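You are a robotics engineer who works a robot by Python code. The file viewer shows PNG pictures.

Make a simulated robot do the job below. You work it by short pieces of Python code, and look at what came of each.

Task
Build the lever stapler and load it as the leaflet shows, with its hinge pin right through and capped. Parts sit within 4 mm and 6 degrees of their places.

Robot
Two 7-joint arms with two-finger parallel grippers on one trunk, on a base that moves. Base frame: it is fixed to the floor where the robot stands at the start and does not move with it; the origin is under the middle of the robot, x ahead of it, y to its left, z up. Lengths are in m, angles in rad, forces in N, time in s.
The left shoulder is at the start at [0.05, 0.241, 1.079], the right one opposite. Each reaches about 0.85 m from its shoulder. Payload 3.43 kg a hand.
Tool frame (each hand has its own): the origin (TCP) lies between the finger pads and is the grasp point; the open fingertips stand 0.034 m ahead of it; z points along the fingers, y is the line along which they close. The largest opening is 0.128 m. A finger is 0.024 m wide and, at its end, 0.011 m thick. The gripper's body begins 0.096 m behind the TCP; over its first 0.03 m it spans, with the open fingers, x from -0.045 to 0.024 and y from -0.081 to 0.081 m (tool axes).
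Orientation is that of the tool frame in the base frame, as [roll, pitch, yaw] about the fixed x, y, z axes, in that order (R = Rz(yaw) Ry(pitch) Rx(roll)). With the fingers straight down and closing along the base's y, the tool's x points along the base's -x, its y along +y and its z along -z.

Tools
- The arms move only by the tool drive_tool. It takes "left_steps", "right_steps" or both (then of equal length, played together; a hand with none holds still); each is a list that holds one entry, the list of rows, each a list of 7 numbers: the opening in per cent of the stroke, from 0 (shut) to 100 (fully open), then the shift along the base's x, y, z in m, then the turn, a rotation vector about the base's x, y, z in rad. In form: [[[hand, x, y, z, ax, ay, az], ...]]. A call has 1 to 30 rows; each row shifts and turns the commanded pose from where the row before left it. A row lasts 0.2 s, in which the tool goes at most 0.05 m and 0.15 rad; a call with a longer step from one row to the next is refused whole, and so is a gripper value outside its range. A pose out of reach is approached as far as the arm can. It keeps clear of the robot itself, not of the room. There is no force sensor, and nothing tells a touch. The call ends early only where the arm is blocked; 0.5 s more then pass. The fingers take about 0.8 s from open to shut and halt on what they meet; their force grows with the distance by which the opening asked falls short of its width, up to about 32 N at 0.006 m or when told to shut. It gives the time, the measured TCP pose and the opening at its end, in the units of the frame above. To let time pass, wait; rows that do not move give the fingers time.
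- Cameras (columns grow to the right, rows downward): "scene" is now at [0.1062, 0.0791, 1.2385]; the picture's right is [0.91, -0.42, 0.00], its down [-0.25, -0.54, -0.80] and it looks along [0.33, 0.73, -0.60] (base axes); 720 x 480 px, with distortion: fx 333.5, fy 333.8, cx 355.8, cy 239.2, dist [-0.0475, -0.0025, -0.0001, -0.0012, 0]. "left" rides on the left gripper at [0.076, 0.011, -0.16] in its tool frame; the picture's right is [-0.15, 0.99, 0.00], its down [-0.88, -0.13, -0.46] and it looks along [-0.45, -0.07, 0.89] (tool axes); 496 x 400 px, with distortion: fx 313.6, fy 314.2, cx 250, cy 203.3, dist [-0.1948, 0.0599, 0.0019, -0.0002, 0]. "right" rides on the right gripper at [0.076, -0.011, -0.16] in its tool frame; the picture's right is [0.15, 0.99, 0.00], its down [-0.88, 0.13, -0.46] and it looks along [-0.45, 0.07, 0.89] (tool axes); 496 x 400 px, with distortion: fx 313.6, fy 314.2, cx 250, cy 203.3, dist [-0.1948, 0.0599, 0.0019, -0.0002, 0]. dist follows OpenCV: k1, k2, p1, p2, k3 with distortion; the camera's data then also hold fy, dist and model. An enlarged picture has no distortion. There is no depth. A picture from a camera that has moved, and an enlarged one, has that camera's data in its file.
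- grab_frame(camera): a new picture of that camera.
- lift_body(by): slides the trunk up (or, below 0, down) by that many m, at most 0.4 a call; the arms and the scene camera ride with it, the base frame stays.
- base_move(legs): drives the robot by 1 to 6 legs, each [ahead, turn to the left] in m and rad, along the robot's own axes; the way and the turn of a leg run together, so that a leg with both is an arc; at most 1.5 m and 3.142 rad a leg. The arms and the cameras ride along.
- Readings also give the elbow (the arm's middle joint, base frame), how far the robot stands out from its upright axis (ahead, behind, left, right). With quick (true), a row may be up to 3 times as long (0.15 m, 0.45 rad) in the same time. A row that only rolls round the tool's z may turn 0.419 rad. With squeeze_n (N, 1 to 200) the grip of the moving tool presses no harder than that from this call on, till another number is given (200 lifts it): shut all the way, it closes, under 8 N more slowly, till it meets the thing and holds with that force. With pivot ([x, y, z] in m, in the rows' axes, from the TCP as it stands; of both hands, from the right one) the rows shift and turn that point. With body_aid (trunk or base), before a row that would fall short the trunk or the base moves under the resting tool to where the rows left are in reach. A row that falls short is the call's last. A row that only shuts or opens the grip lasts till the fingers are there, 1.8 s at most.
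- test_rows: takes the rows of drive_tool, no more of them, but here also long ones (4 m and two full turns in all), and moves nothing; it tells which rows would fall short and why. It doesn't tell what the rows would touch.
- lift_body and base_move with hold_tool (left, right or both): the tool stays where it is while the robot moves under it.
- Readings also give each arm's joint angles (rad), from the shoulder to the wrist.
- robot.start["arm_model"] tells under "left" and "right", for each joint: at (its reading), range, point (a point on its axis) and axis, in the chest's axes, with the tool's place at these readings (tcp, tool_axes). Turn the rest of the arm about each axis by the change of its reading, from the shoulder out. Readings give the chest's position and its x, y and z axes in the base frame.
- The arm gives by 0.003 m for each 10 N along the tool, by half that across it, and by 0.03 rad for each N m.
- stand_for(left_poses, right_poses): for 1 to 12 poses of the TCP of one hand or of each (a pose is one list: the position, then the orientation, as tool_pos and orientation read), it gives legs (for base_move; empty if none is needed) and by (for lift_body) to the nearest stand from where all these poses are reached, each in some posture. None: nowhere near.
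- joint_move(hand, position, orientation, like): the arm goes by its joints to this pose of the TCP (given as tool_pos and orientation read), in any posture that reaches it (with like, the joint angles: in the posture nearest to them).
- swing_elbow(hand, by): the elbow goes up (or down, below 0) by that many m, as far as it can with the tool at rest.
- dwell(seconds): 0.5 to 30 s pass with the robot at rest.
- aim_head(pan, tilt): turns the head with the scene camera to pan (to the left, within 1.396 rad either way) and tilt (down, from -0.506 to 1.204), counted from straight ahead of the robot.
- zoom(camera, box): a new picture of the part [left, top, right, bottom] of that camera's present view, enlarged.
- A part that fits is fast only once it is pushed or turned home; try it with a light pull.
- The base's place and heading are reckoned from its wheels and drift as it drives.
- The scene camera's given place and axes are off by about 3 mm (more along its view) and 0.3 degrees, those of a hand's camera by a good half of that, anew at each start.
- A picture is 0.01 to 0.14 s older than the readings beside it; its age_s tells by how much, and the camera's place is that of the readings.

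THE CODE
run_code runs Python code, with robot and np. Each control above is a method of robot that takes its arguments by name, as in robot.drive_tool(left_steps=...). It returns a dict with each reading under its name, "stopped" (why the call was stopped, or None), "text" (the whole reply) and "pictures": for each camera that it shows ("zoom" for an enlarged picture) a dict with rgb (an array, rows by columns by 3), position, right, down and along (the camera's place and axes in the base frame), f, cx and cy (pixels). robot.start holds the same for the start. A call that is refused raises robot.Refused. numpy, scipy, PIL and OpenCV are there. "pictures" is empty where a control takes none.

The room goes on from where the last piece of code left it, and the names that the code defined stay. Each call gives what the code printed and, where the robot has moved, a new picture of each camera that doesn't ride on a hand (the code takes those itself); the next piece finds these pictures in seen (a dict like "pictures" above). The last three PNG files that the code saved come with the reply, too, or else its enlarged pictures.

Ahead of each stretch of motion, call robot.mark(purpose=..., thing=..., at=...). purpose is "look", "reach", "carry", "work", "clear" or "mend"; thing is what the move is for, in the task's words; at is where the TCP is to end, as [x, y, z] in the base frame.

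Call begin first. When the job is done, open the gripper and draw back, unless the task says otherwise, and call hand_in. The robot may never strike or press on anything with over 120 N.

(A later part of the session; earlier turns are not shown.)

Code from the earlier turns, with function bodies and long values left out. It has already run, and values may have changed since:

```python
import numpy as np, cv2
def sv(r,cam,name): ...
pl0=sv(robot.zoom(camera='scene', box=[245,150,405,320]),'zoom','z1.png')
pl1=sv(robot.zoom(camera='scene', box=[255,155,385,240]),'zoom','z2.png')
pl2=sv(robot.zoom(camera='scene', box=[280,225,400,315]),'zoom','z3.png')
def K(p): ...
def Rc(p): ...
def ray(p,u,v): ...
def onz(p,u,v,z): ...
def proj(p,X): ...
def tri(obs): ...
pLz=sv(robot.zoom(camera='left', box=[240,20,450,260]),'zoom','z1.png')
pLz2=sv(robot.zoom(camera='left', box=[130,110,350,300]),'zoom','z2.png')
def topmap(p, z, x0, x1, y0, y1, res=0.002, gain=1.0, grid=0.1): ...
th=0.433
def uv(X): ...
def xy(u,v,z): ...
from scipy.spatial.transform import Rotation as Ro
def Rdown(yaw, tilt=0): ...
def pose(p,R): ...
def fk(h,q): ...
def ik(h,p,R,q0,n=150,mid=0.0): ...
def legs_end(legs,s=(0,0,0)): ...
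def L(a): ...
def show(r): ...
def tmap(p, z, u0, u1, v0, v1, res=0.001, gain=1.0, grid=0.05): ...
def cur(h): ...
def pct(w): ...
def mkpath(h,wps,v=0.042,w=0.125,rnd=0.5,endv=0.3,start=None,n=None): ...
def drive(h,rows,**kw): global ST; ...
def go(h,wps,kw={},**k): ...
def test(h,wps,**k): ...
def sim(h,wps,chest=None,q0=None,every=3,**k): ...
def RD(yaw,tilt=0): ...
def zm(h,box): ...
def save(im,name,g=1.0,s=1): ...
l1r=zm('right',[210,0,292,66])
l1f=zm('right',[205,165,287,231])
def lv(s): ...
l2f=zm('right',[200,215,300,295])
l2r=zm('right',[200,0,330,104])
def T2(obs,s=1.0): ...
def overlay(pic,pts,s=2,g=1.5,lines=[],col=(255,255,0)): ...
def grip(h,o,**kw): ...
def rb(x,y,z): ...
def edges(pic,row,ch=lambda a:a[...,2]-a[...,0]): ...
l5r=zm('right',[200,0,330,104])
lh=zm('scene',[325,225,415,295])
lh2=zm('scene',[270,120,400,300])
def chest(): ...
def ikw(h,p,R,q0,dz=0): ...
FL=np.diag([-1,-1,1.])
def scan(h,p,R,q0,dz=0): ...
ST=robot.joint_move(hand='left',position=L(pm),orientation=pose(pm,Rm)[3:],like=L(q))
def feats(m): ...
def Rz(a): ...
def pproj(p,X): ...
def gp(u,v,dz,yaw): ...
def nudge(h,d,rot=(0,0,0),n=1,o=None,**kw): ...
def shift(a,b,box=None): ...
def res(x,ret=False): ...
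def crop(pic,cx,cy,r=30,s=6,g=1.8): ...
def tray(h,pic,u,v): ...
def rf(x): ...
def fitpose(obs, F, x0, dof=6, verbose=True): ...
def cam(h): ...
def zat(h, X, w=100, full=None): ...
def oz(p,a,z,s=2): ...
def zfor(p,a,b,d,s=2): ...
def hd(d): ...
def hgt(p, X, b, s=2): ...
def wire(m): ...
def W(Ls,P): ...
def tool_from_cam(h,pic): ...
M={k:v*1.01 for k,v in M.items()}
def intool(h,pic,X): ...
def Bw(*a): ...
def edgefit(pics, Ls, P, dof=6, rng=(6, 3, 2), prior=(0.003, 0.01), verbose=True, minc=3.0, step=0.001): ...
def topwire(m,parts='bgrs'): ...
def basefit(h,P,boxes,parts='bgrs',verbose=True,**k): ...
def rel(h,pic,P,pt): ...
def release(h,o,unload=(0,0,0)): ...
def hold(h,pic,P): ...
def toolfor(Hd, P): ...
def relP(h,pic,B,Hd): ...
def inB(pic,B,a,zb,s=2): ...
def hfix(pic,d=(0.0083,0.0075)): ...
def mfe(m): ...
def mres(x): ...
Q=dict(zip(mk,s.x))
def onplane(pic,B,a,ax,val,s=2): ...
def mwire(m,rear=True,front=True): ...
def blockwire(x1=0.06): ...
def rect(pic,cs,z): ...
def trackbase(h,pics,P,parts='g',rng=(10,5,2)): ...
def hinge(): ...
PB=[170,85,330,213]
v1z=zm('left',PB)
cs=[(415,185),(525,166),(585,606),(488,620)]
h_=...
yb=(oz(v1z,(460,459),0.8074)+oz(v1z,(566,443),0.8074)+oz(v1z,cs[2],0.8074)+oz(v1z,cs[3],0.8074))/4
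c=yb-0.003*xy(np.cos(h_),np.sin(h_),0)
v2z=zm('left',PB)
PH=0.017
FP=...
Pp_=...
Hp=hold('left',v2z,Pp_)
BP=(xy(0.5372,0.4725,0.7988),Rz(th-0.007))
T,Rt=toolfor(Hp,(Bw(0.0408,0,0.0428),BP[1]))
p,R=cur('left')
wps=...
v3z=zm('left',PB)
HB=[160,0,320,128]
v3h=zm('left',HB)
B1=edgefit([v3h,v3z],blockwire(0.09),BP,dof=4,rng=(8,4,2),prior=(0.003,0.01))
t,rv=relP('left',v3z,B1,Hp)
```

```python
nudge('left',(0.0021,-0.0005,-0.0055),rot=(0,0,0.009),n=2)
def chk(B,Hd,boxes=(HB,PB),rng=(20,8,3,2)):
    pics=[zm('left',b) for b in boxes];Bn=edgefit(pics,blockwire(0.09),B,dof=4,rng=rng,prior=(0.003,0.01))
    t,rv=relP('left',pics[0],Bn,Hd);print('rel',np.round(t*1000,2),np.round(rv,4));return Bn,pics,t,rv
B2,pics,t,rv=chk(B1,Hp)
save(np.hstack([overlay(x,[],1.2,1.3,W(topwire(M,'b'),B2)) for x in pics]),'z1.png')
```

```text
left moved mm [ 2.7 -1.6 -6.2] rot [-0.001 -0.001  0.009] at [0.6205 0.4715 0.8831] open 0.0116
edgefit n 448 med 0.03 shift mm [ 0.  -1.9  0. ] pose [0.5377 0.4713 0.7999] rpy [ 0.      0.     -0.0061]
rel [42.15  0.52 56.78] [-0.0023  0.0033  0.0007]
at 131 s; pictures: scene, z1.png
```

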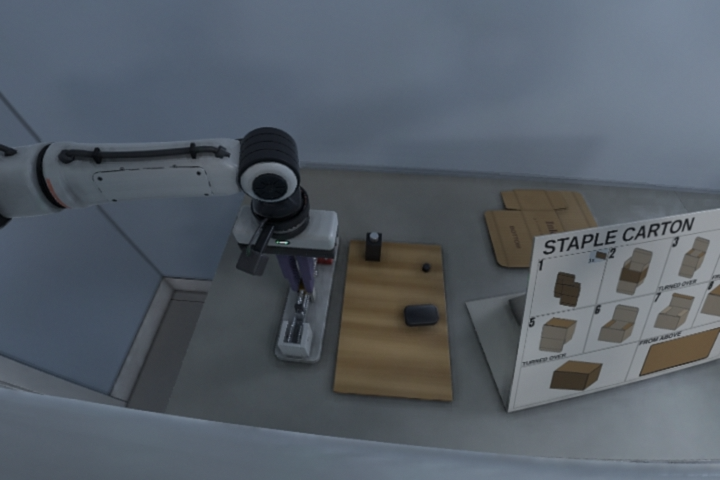

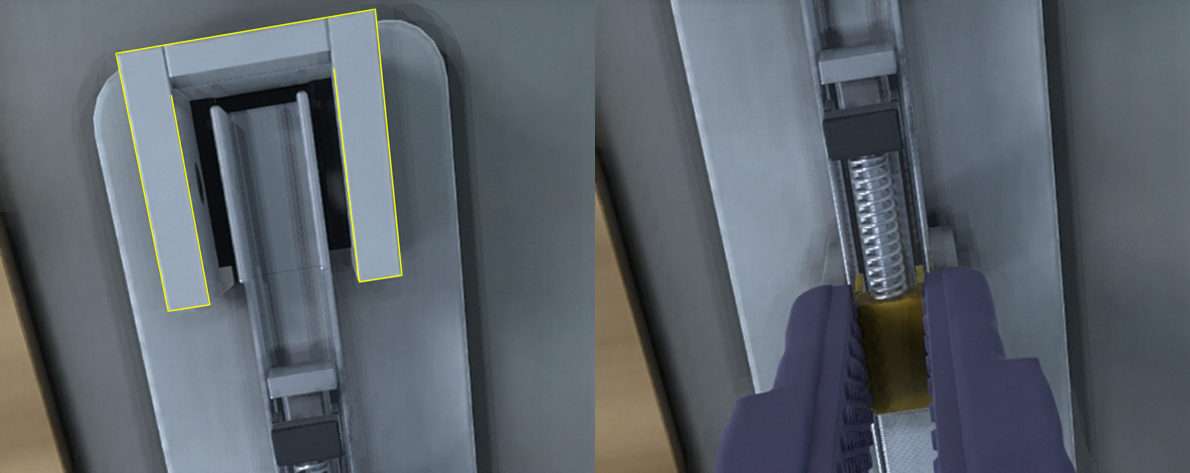

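```python
p0=cur('left')[0]
drive('left',[[0.0]+L(xy(*d))+[0,0,0] for d in [(-0.0015,-0.0003,0.0),(0,0,-0.001),(0,0,-0.002),(0,0,-0.002)]]);print(uv(cur('left')[0]-p0))
B3,pics,t,rv=chk(B2,Hp)
save(np.hstack([overlay(x,[],1.5,1.3,W(topwire(M,'b'),B3)) for x in pics]),'z1.png')
```

```text
[-0.0009  0.0011 -0.0045]
edgefit n 445 med 0.03 shift mm [1.  0.8 0.1] pose [0.5387 0.4722 0.8   ] rpy [ 0.      0.     -0.0084]
rel [40.57  0.67 51.73] [-0.0038  0.0031  0.0014]
at 132 s; pictures: scene, z1.png
```

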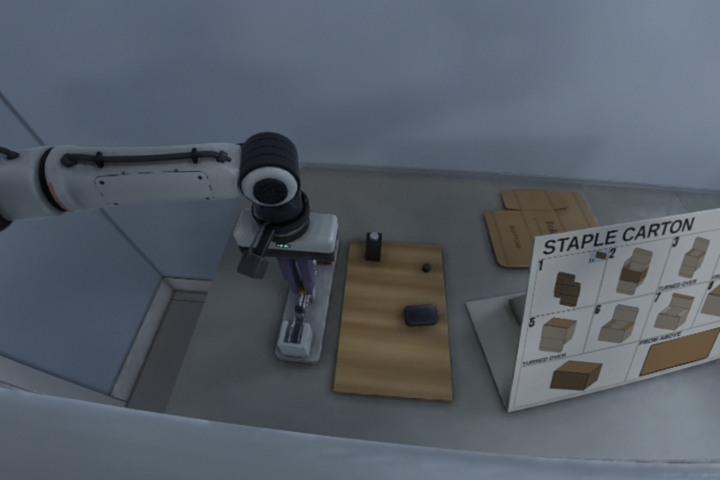

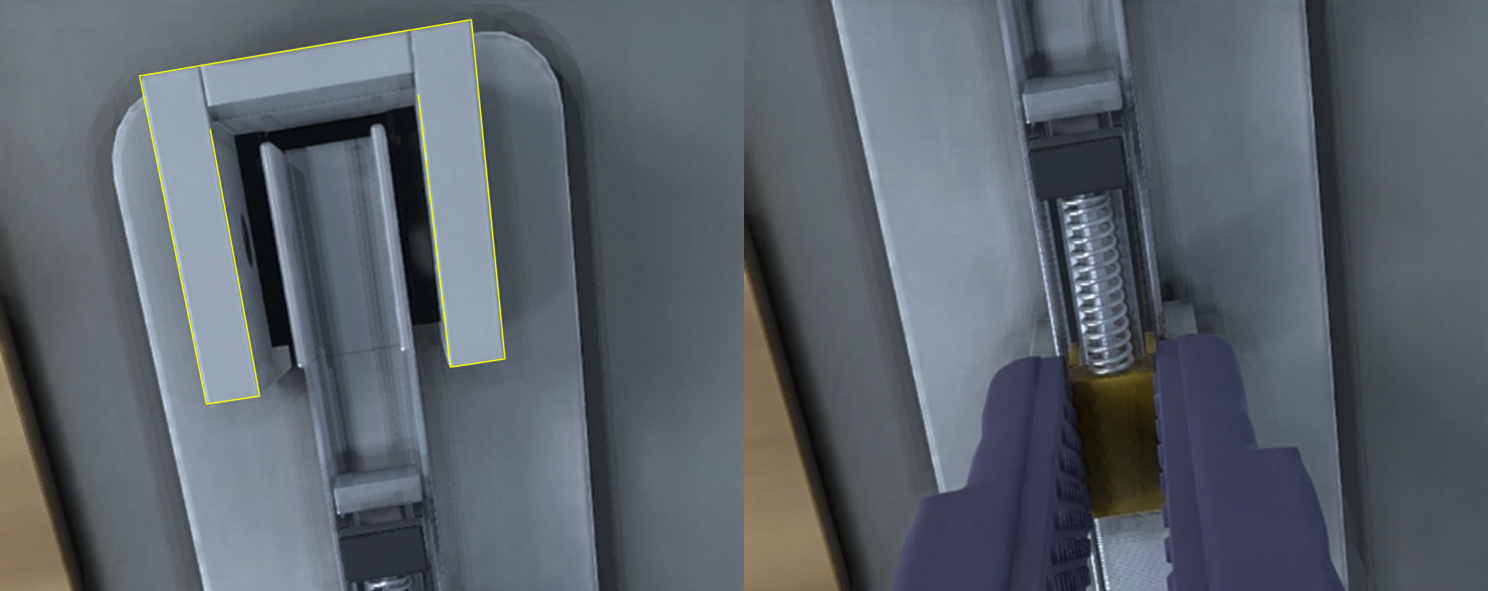

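```python
p0=cur('left')[0]
drive('left',[[0.0]+L(xy(*d))+[0,0,0] for d in [(0,-0.0008,-0.0005),(0,0,-0.001),(0,0,-0.002),(0,0,-0.0025),(0,0,-0.002),(0,0,-0.001)]]);print(uv(cur('left')[0]-p0))
B4,pics,t,rv=chk(B3,Hp)
save(np.hstack([overlay(x,[],2,1.3,W(topwire(M,'b'),B4)) for x in pics]),'z1.png')
hq=hinge();q=zat('scene',Bw(0.06,0,0.035),50);save(np.hstack([hq['rgb'],q['rgb']]),'z2.png',1.8,1)
```

```text
[-0.0001 -0.0009 -0.0092]
edgefit n 444 med 0.24 shift mm [-0.3  0.7 -0.5] pose [0.5384 0.4728 0.7994] rpy [ 0.      0.     -0.0042]
rel [40.48  0.14 42.62] [-0.0008  0.0027 -0.0006]
at 133 s; pictures: scene, z1.png, z2.png
```

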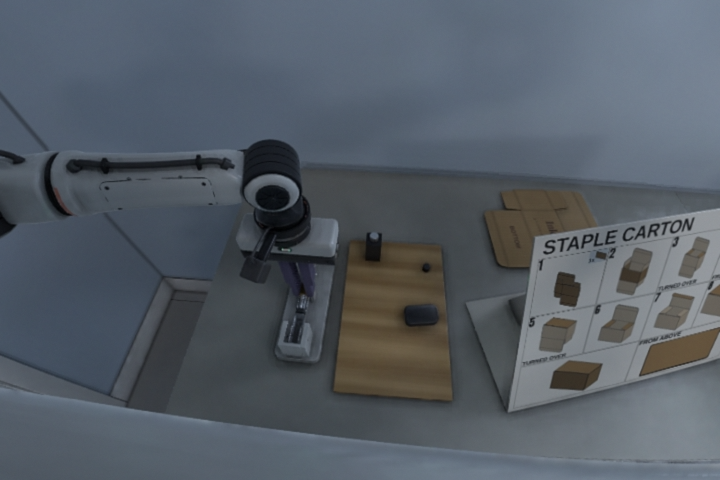

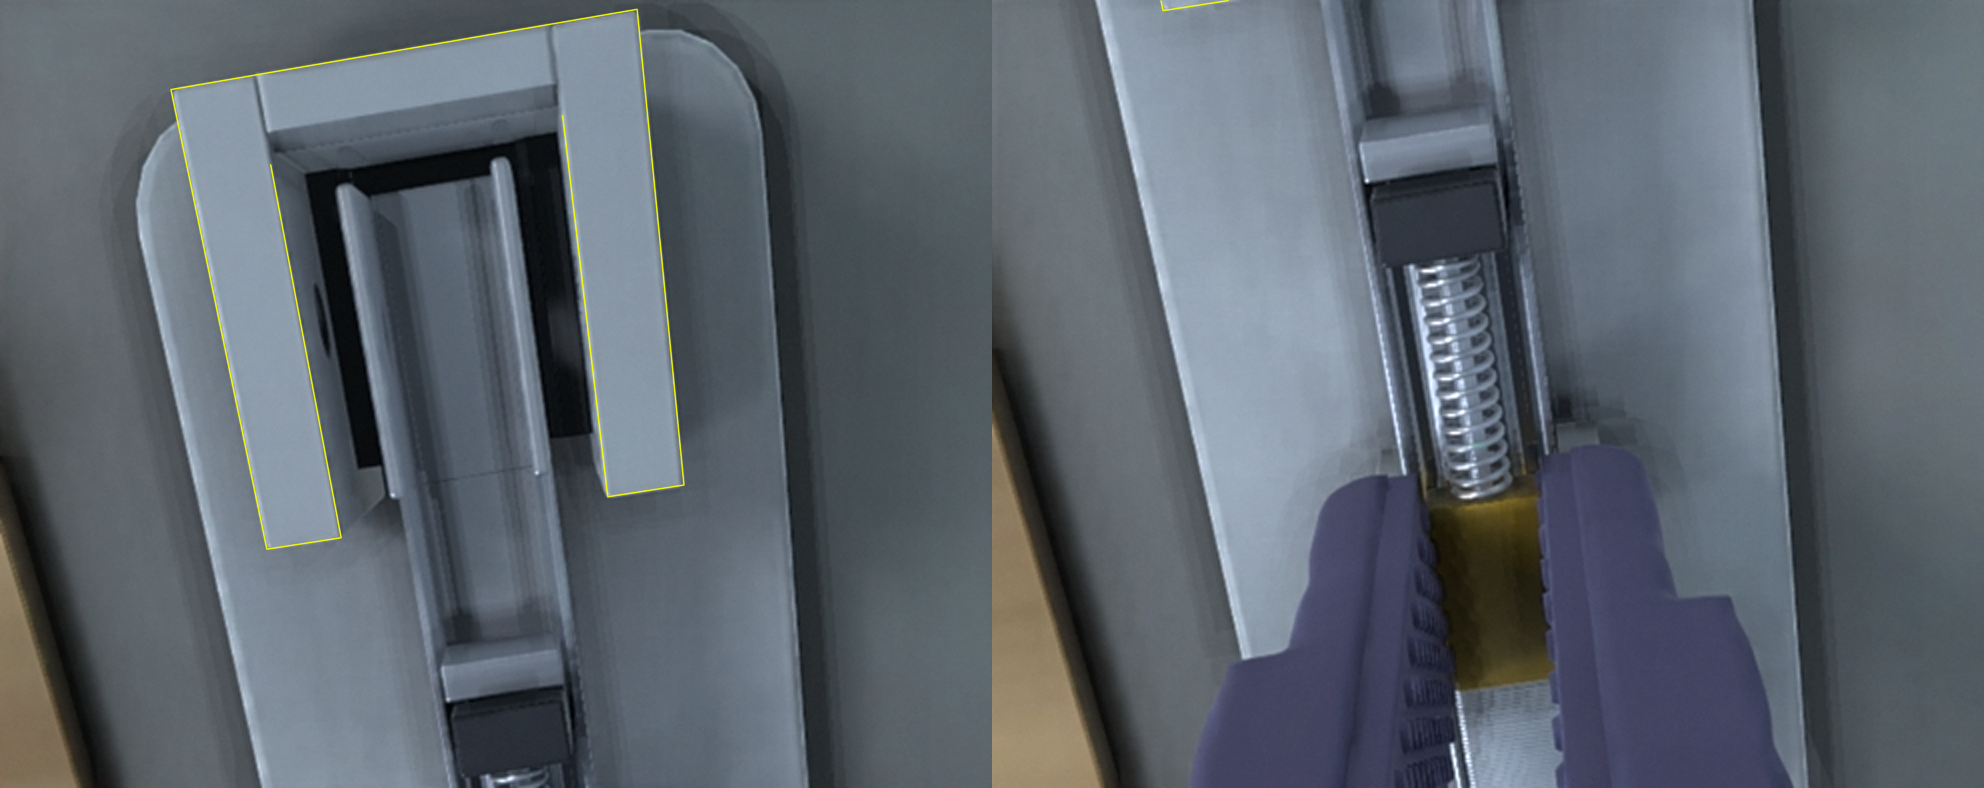

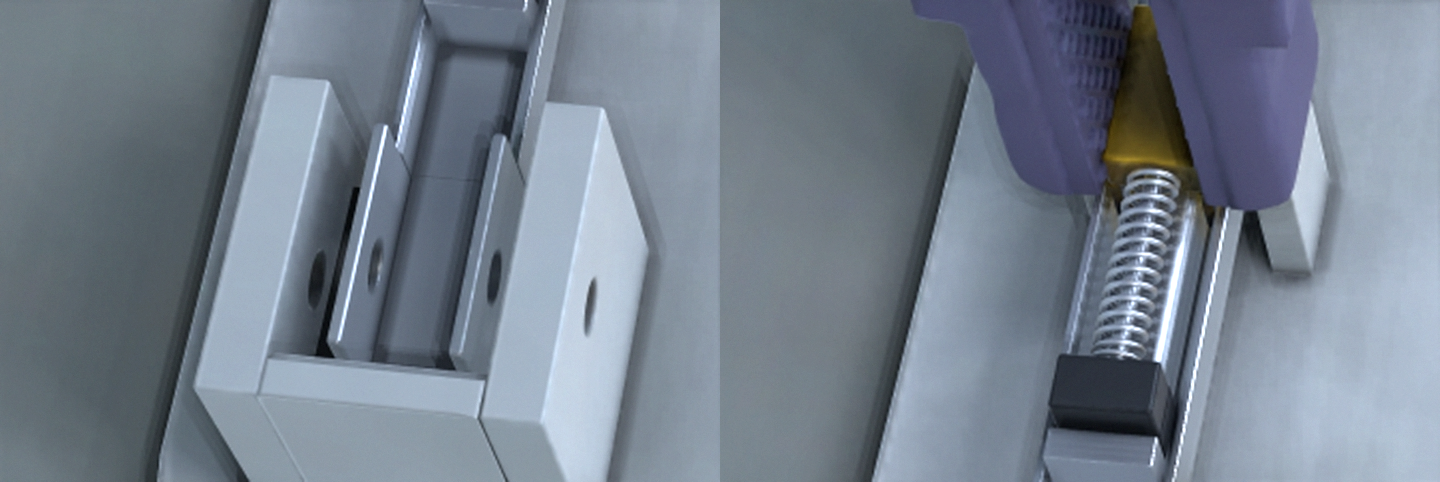

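```python
robot.mark(purpose='mend',thing='magazine',at=L(cur('left')[0]+xy(-0.0034,0,0)))
nudge('left',(-0.0026,0,0.0003),n=2)
B5,pics,t,rv=chk(B4,Hp)
def earfit(pic,B,x0):
    Ls=[[(-0.013,sg*0.0075,0.0194),(0.015,sg*0.0075,0.0194)] for sg in (1,-1)]
    return Ls
save(np.hstack([overlay(pics[0],[],2,1.3,W(mwire(Q,front=False),(B5[0]+[0,0,0.0238],B5[1]))),overlay(pics[1],[],2,1.3)]),'z1.png')
hq=hinge();save(hq['rgb'],'z2.png',1.8,1)
```

```text
left moved mm [-2.1  0.1  0.9] rot [0. 0. 0.] at [0.6174 0.4717 0.8703] open 0.0116
edgefit n 450 med 0.25 shift mm [-0.1 -0.4 -0.2] pose [0.5383 0.4724 0.7992] rpy [ 0.      0.     -0.0054]
rel [37.85  0.29 42.46] [ 0.0001  0.0018 -0.0025]
at 134 s; pictures: scene, z1.png, z2.png
```

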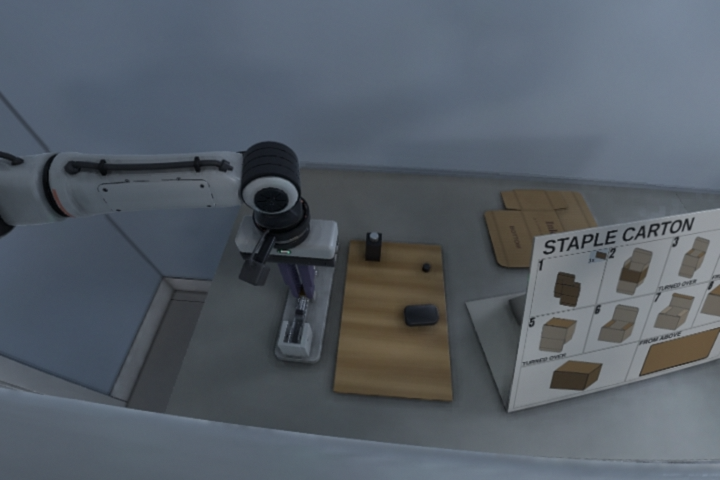

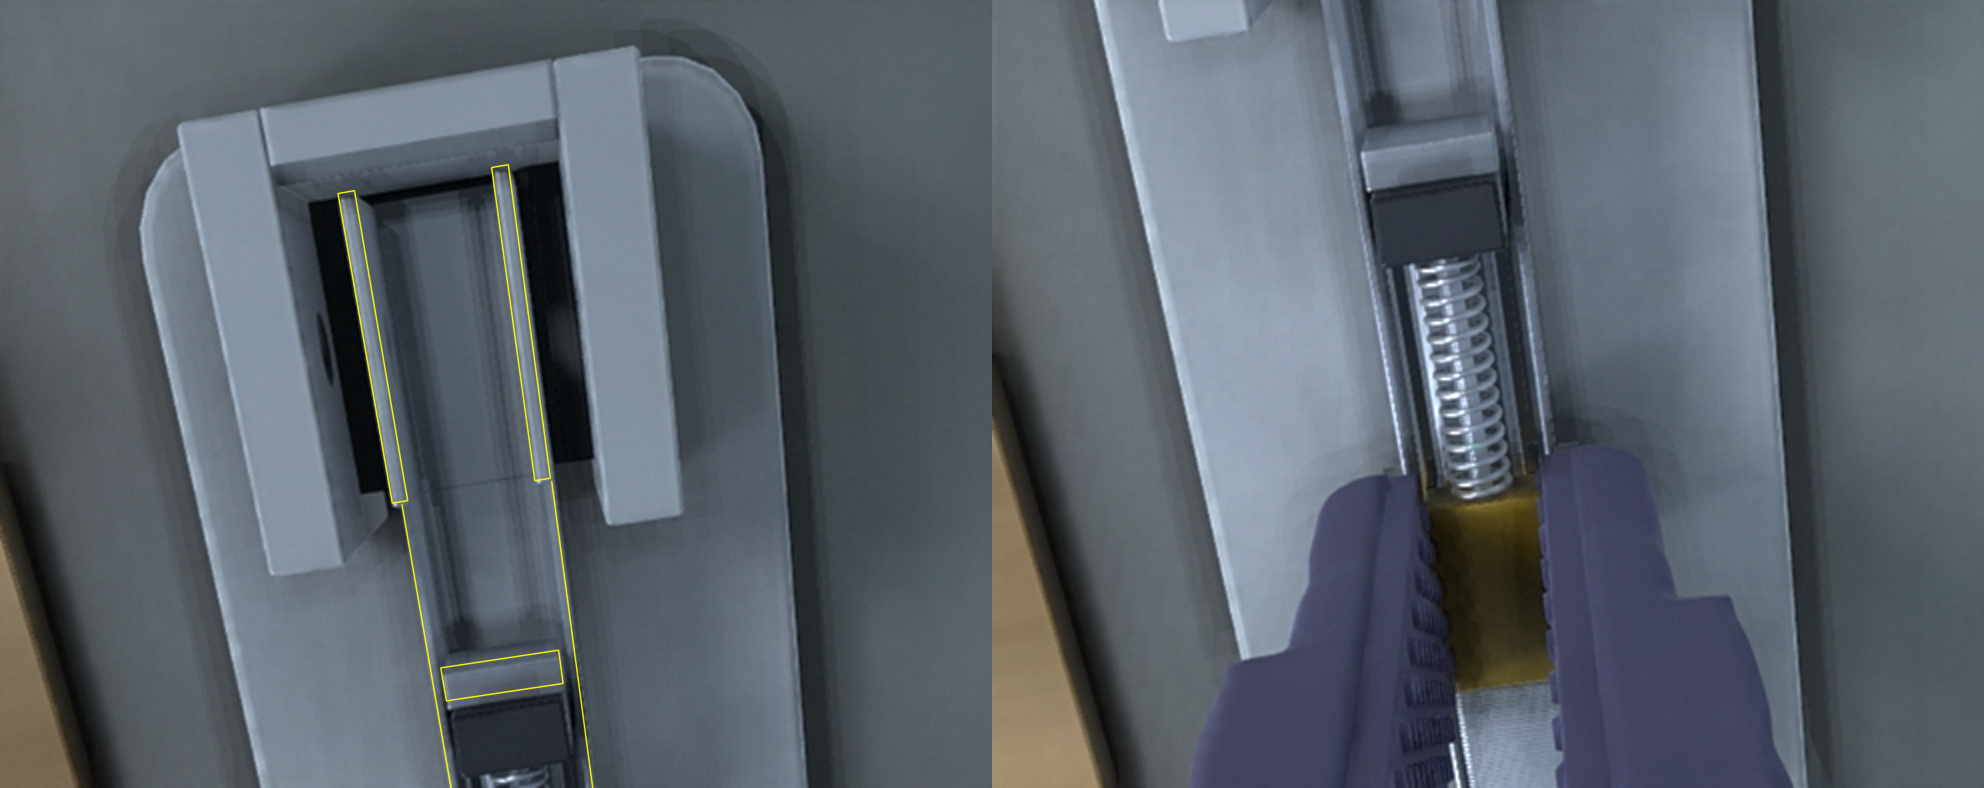

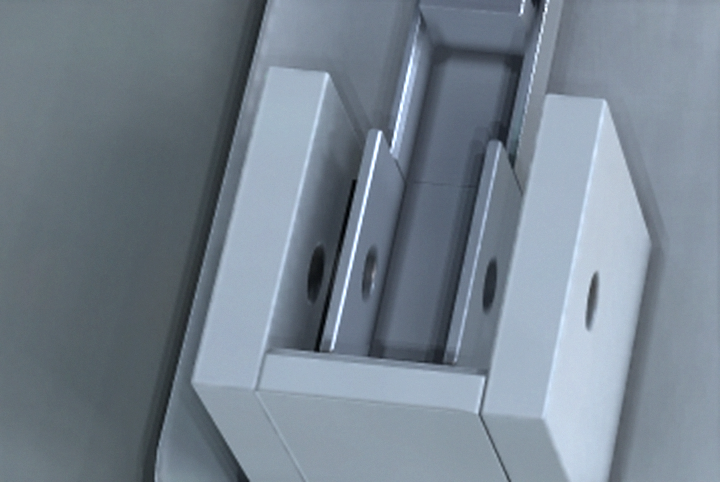

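```python
nudge('left',(-0.0006,0,0),n=1)
robot.mark(purpose='clear',thing='pusher',at=L(cur('left')[0]))
release('left',19)
B6,pics,t,rv=chk(B5,Hp)
save(np.hstack([overlay(pics[0],[],1.5,1.3,W(mwire(Q,front=False),(B6[0]+[0,0,0.0238],B6[1]))),overlay(pics[1],[],1.5,1.3)]),'z1.png')
hq=hinge();save(hq['rgb'],'z2.png',1.8,1)
# lever in the right hand, from the head picture taken earlier and the right camera
lv6=cam('right');lv6r=zm('right',[200,0,330,104]);print([edges(lv6r,row) for row in [20,50,80]],[edges(l5r,row) for row in [20,50,80]])
save(np.hstack([l5r['rgb'],lv6r['rgb']]),'z3.png',1.4,1.5)
```

```text
left moved mm [ 0.1 -0.   0. ] rot [0. 0. 0.] at [0.6175 0.4716 0.8703] open 0.0116
released 0.0246 [0.6176 0.4716 0.8703]
edgefit n 452 med 0.22 shift mm [0.1 0.4 0.4] pose [0.5384 0.4728 0.7996] rpy [ 0.      0.     -0.0058]
rel [37.98  0.05 42.45] [-0.0013  0.0035  0.0055]
[(np.float64(207.00980392156862), np.float64(371.4226804123711)), (np.float64(203.06490384615384), np.float64(365.7631578947368)), (np.float64(199.22488038277513), np.float64(360.1621621621622))] [(np.float64(207.26470588235293), np.float64(370.56626506024094)), (np.float64(203.31066176470588), np.float64(364.9817073170732)), (np.float64(199.3244680851064), np.float64(359.18125))]
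at 135 s; pictures: scene, z1.png, z2.png, z3.png
```

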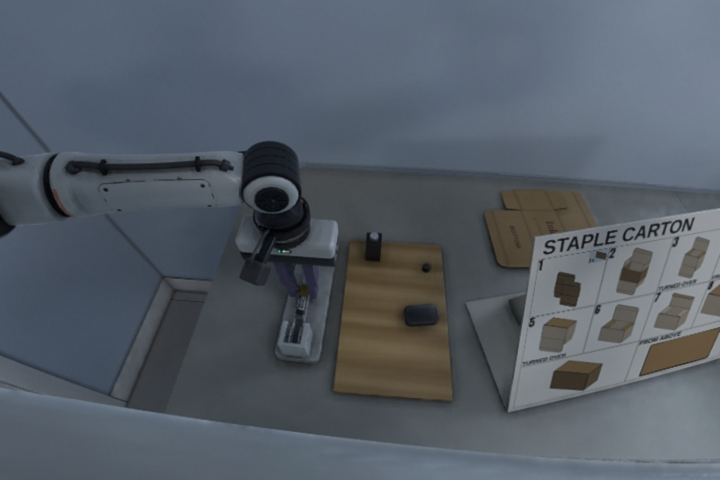

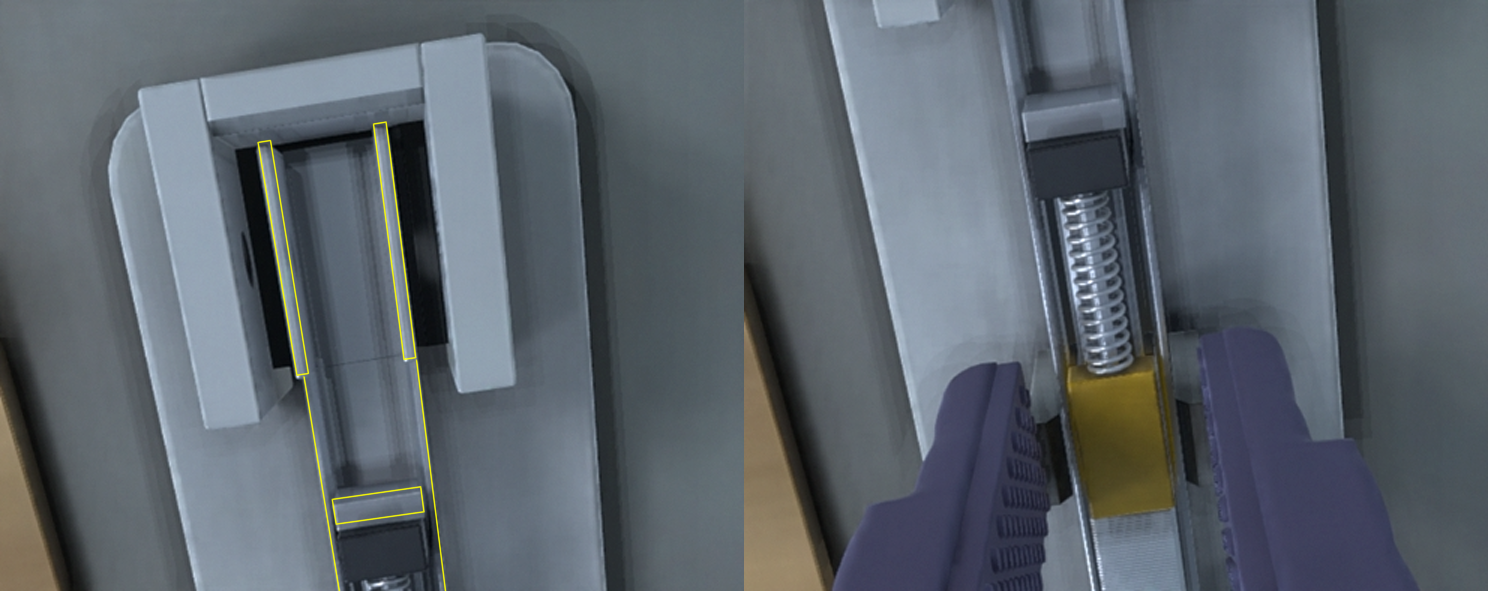

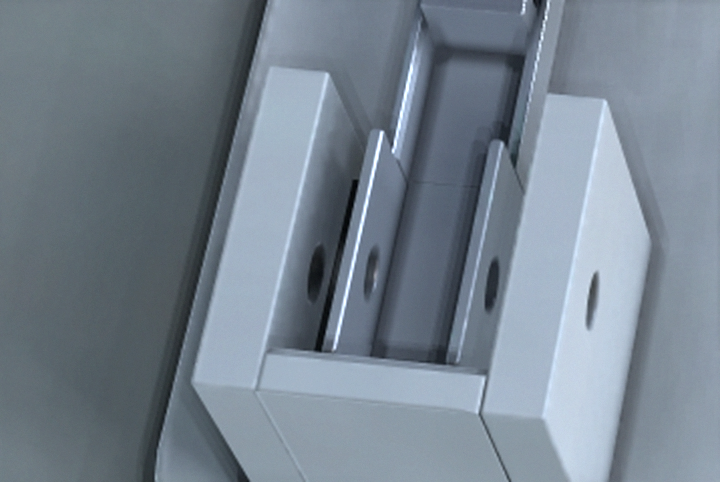

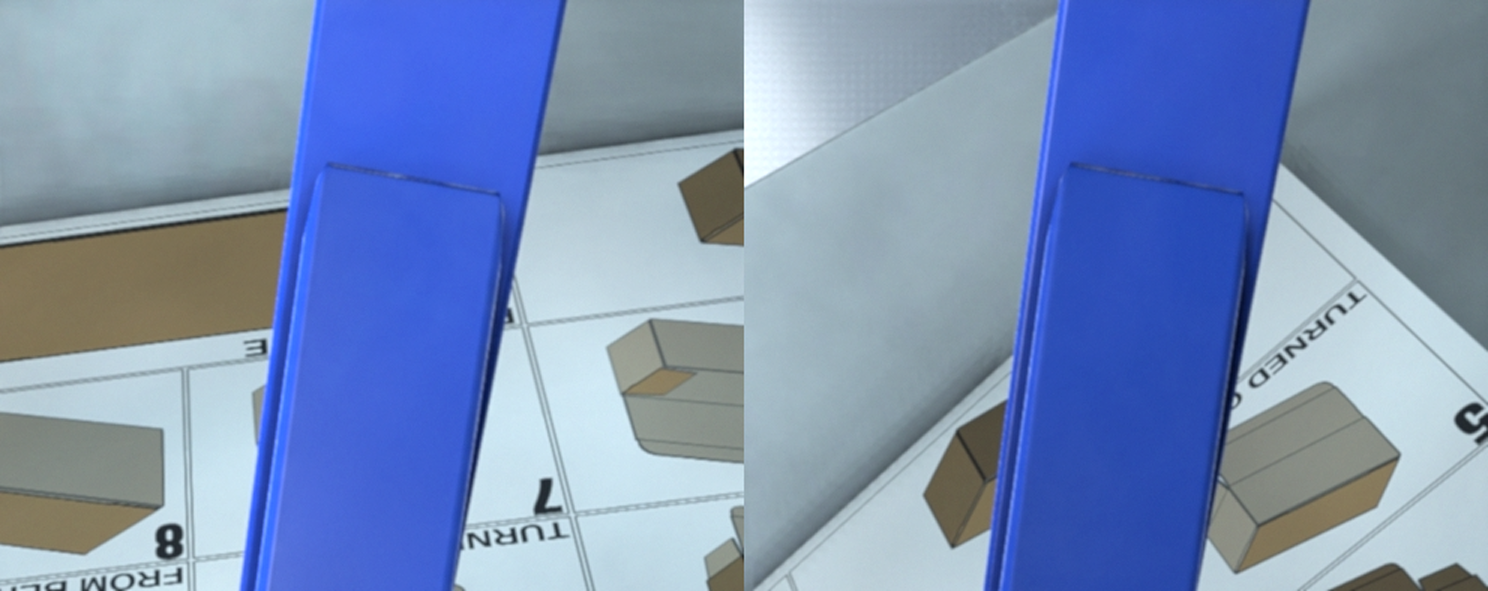

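```python
import inspect
show(ST)
```

```text
left uv [0.6176 0.4716 0.8703] rpy [3.139, 0.0, -2.704] open 0.0246 q [1.299, 0.639, -1.621, 1.925, 1.286, -1.452, 1.323] elb [0.5233 0.7549 1.1456]
right uv [0.5482 0.0117 1.1993] rpy [3.142, -0.004, 3.003] open 0.0254 q [2.484, 1.204, -1.873, 1.983, -1.038, 1.946, -1.745] elb [ 0.3473 -0.181   1.3188]
t 135.4 robot [0.2212 0.3433 0.    ] -0.01 chest [0.0536, 0.4055, 1.2181] head [0.098, 0.949] out [0.442, 0.28, 0.468, 0.59] stopped None
at 135 s; pictures: none, as the robot has not moved
```

```python
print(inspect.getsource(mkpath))
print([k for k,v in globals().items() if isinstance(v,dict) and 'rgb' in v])
s0=cam('scene');save(s0['rgb'],'a.png',1.3,2)
save(lh['rgb'],'b.png',1.5,1);print(lh['rgb'].shape)
save(lh2['rgb'],'c.png',1.5,1)
```

```text
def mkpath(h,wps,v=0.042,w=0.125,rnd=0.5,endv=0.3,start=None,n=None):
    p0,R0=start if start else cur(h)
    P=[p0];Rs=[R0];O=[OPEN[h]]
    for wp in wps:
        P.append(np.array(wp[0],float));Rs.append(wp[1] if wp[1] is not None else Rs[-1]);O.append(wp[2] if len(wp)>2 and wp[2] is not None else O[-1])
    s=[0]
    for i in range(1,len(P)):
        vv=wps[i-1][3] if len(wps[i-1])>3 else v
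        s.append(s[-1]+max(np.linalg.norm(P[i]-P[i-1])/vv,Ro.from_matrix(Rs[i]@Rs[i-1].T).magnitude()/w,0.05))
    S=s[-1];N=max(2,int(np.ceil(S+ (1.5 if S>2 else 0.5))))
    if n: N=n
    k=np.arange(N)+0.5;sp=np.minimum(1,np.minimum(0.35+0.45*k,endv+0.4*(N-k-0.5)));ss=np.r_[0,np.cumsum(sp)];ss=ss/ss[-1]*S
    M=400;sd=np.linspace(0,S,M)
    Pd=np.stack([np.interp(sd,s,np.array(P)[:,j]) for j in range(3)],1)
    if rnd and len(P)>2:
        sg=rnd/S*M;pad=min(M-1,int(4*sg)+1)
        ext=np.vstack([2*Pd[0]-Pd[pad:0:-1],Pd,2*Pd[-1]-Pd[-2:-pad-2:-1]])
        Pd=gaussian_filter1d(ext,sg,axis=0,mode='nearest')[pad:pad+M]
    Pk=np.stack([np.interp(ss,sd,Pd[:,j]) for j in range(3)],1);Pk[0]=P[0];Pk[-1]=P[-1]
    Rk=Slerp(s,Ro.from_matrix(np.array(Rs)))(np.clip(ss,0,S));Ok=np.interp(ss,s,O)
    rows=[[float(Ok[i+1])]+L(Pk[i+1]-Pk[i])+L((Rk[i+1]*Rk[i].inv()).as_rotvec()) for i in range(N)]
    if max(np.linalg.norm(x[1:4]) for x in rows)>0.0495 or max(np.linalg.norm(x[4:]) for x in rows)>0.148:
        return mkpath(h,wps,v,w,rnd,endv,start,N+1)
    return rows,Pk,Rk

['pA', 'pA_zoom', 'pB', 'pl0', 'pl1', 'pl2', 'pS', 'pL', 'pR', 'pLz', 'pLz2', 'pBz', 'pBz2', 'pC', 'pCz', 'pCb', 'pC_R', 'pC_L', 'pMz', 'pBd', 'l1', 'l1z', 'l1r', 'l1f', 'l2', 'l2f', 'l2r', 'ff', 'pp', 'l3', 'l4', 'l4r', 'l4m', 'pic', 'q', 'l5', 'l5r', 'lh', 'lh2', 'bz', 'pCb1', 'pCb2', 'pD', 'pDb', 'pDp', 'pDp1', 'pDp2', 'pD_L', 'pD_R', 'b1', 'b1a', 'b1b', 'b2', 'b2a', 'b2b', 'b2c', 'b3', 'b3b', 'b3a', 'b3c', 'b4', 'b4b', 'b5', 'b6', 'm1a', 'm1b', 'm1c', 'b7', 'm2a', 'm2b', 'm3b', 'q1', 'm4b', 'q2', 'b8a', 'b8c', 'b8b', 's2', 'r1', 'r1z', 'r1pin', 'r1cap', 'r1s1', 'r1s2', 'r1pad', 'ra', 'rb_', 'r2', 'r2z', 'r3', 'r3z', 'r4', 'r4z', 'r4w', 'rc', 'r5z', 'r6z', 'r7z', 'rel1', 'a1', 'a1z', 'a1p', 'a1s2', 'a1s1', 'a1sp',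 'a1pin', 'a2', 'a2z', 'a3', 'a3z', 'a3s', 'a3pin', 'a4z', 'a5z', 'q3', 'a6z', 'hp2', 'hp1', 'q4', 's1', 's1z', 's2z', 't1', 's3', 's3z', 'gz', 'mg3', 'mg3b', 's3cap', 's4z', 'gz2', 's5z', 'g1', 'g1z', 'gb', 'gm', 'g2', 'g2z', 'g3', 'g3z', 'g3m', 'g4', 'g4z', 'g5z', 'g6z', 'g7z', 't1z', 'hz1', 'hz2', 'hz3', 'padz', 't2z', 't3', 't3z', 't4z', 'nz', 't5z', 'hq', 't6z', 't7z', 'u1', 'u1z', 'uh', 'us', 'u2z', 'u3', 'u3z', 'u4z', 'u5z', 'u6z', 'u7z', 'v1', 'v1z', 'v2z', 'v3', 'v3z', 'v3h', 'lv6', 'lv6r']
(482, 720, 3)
at 135 s; pictures: a.png, b.png, c.png
```

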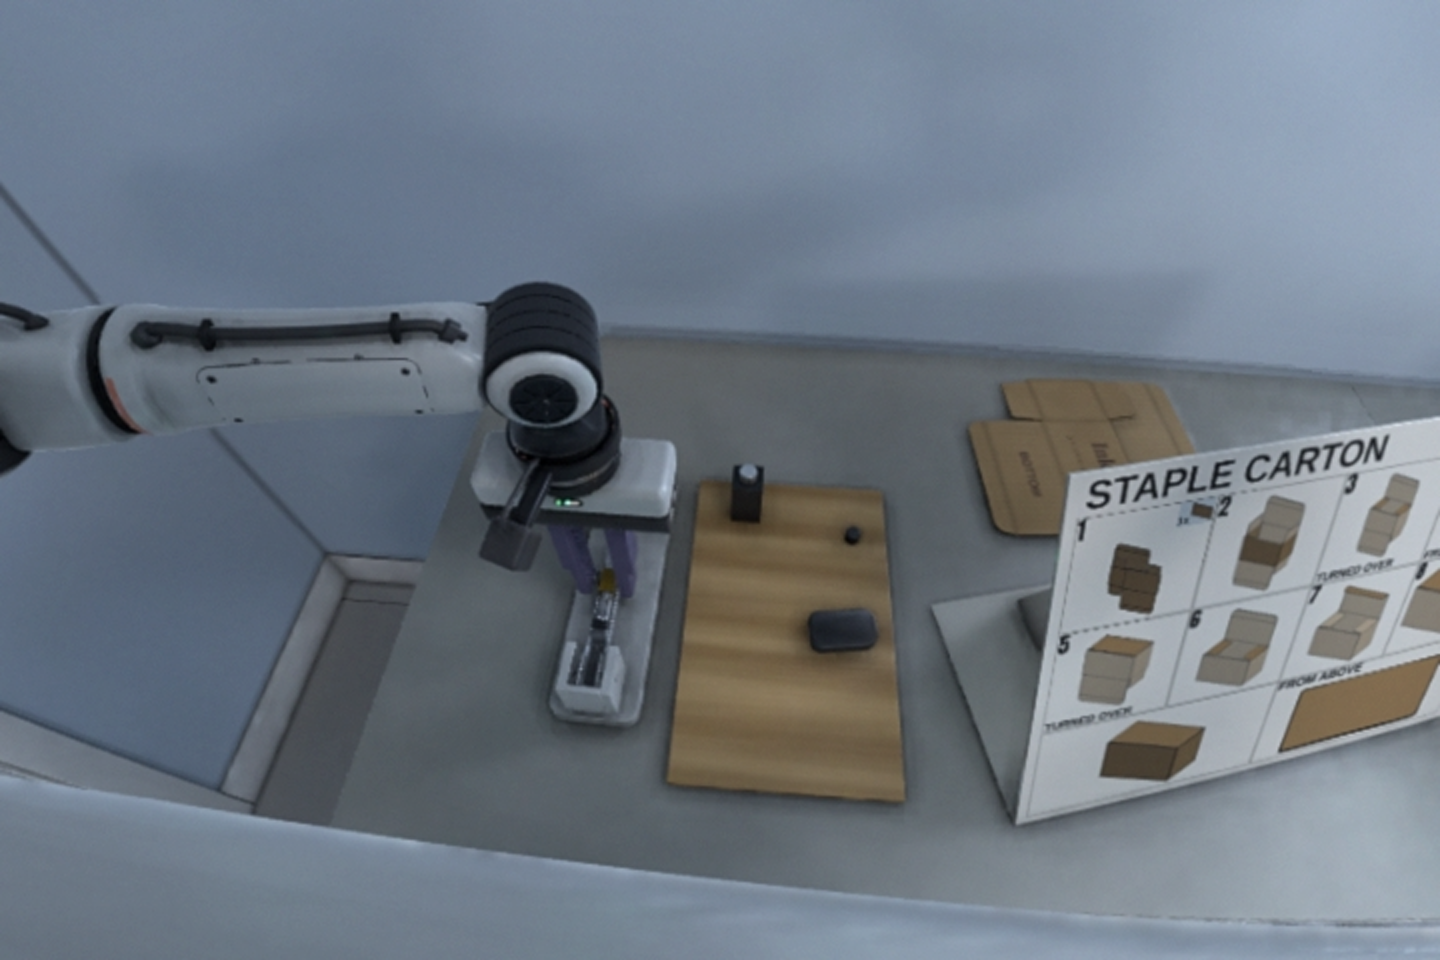

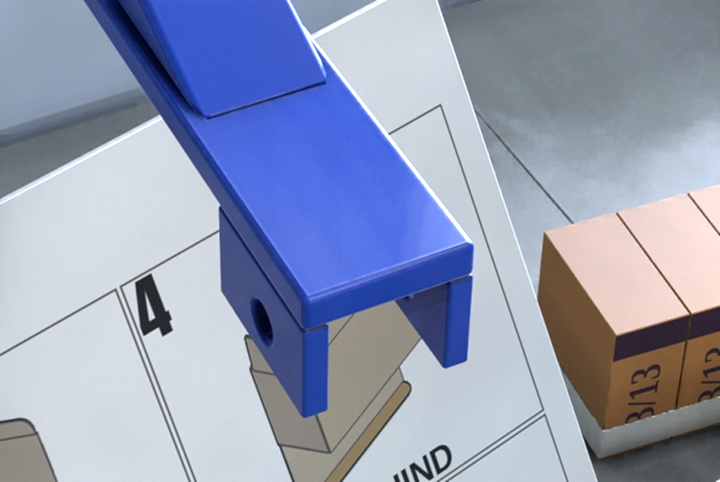

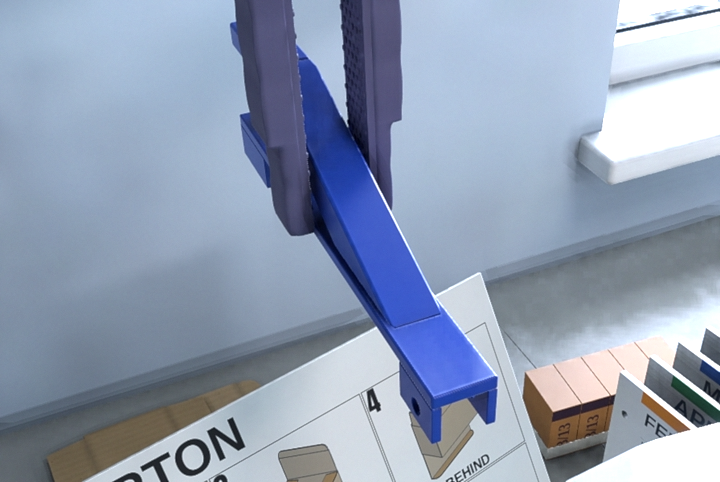

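```python
for n in ['pL','pLz','pLz2','pA_zoom','pl0','pl1','pl2']: print(n,globals()[n]['rgb'].shape,np.round(uv(globals()[n]['position']),2))
save(pLz['rgb'],'a.png',1.0,2);save(pLz2['rgb'],'b.png',1.0,2);save(pl2['rgb'],'c.png',1.0,2)
```

```text
pL (400, 496, 3) [0.43 0.26 1.22]
pLz (394, 496, 3) [0.43 0.26 1.22]
pLz2 (394, 496, 3) [0.43 0.26 1.22]
pA_zoom (482, 720, 3) [ 0.15 -0.04  1.24]
pl0 (482, 720, 3) [ 0.11 -0.11  1.26]
pl1 (482, 720, 3) [ 0.11 -0.11  1.26]
pl2 (482, 720, 3) [ 0.11 -0.11  1.26]
at 135 s; pictures: a.png, b.png, c.png
```

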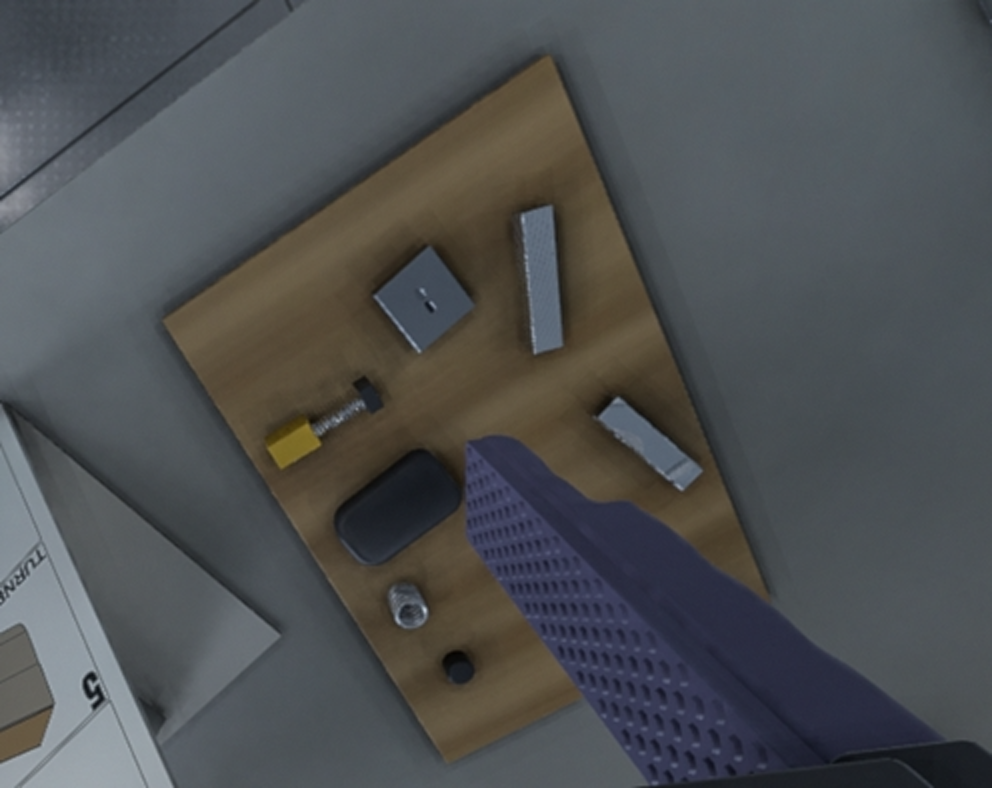

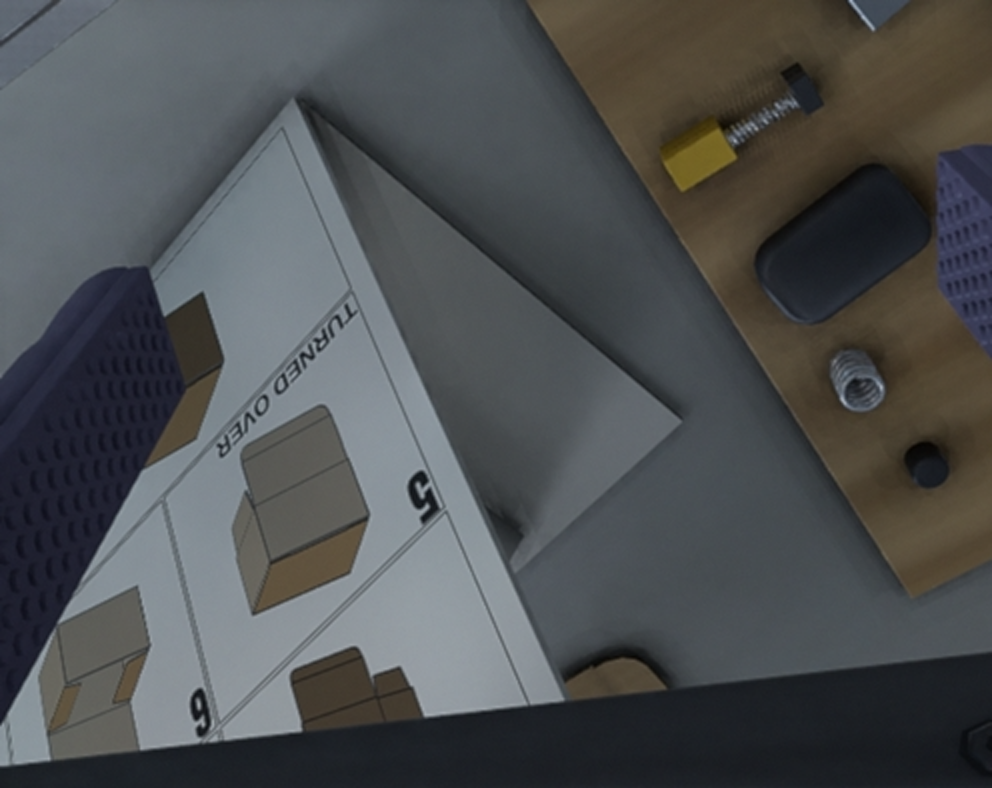

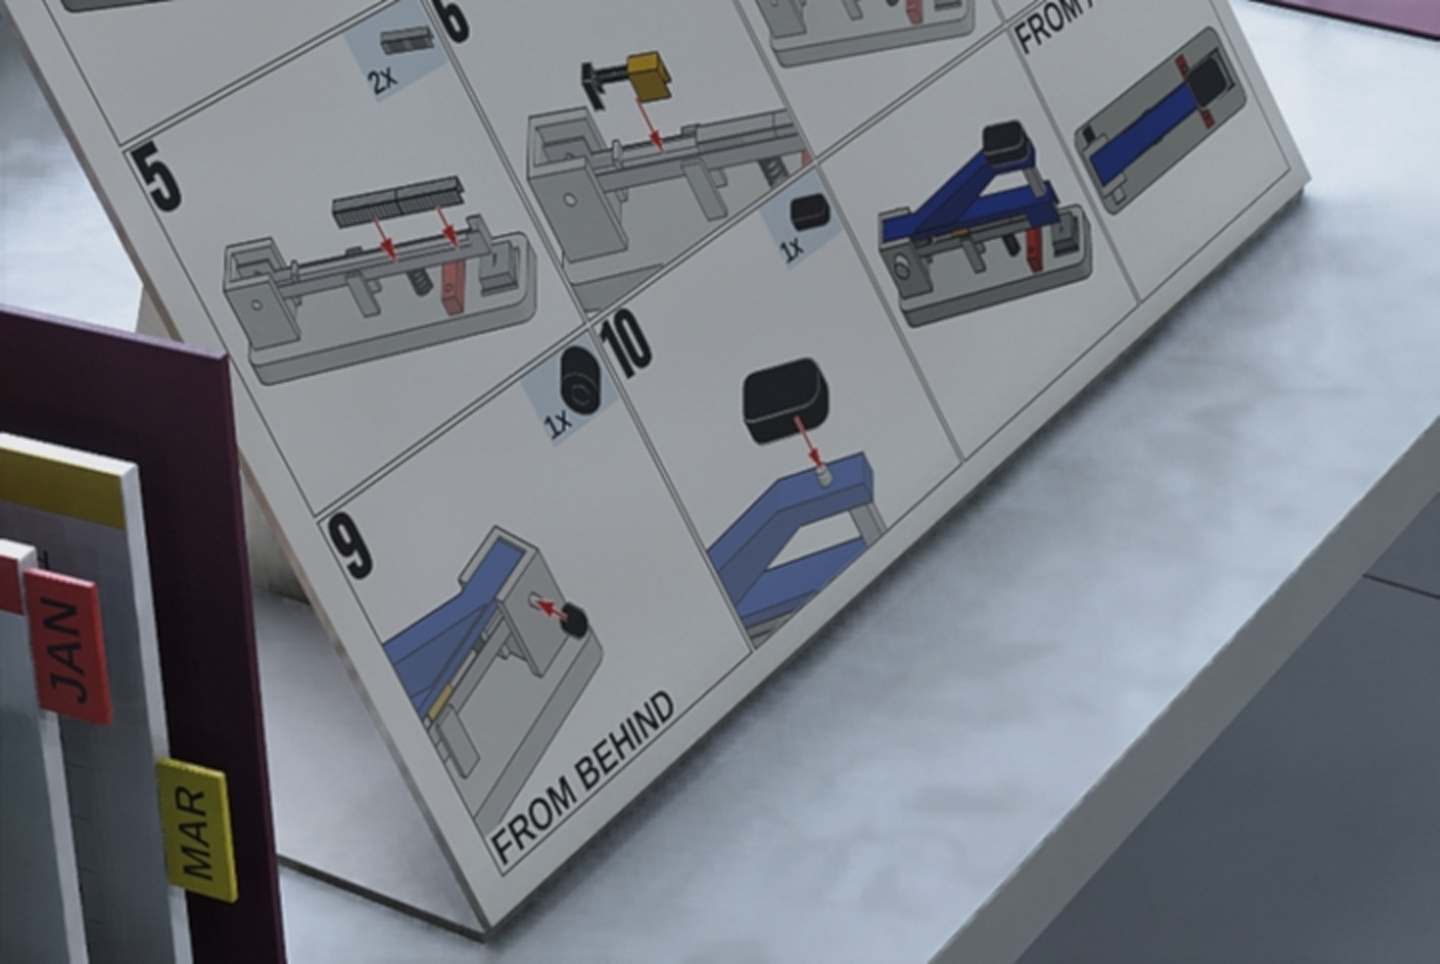

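```python
save(pl1['rgb'],'a.png',1.0,2);save(pl0['rgb'],'b.png',1.0,2)
print(l1r['rgb'].shape)
im=np.vstack([np.hstack([l1r['rgb'][:390],l1f['rgb'][:390]]),np.hstack([l2f['rgb'][:390],l2r['rgb'][:390]])]);save(im,'c.png',1.5,1.5)
```

```text
(394, 496, 3)
at 135 s; pictures: a.png, b.png, c.png
```

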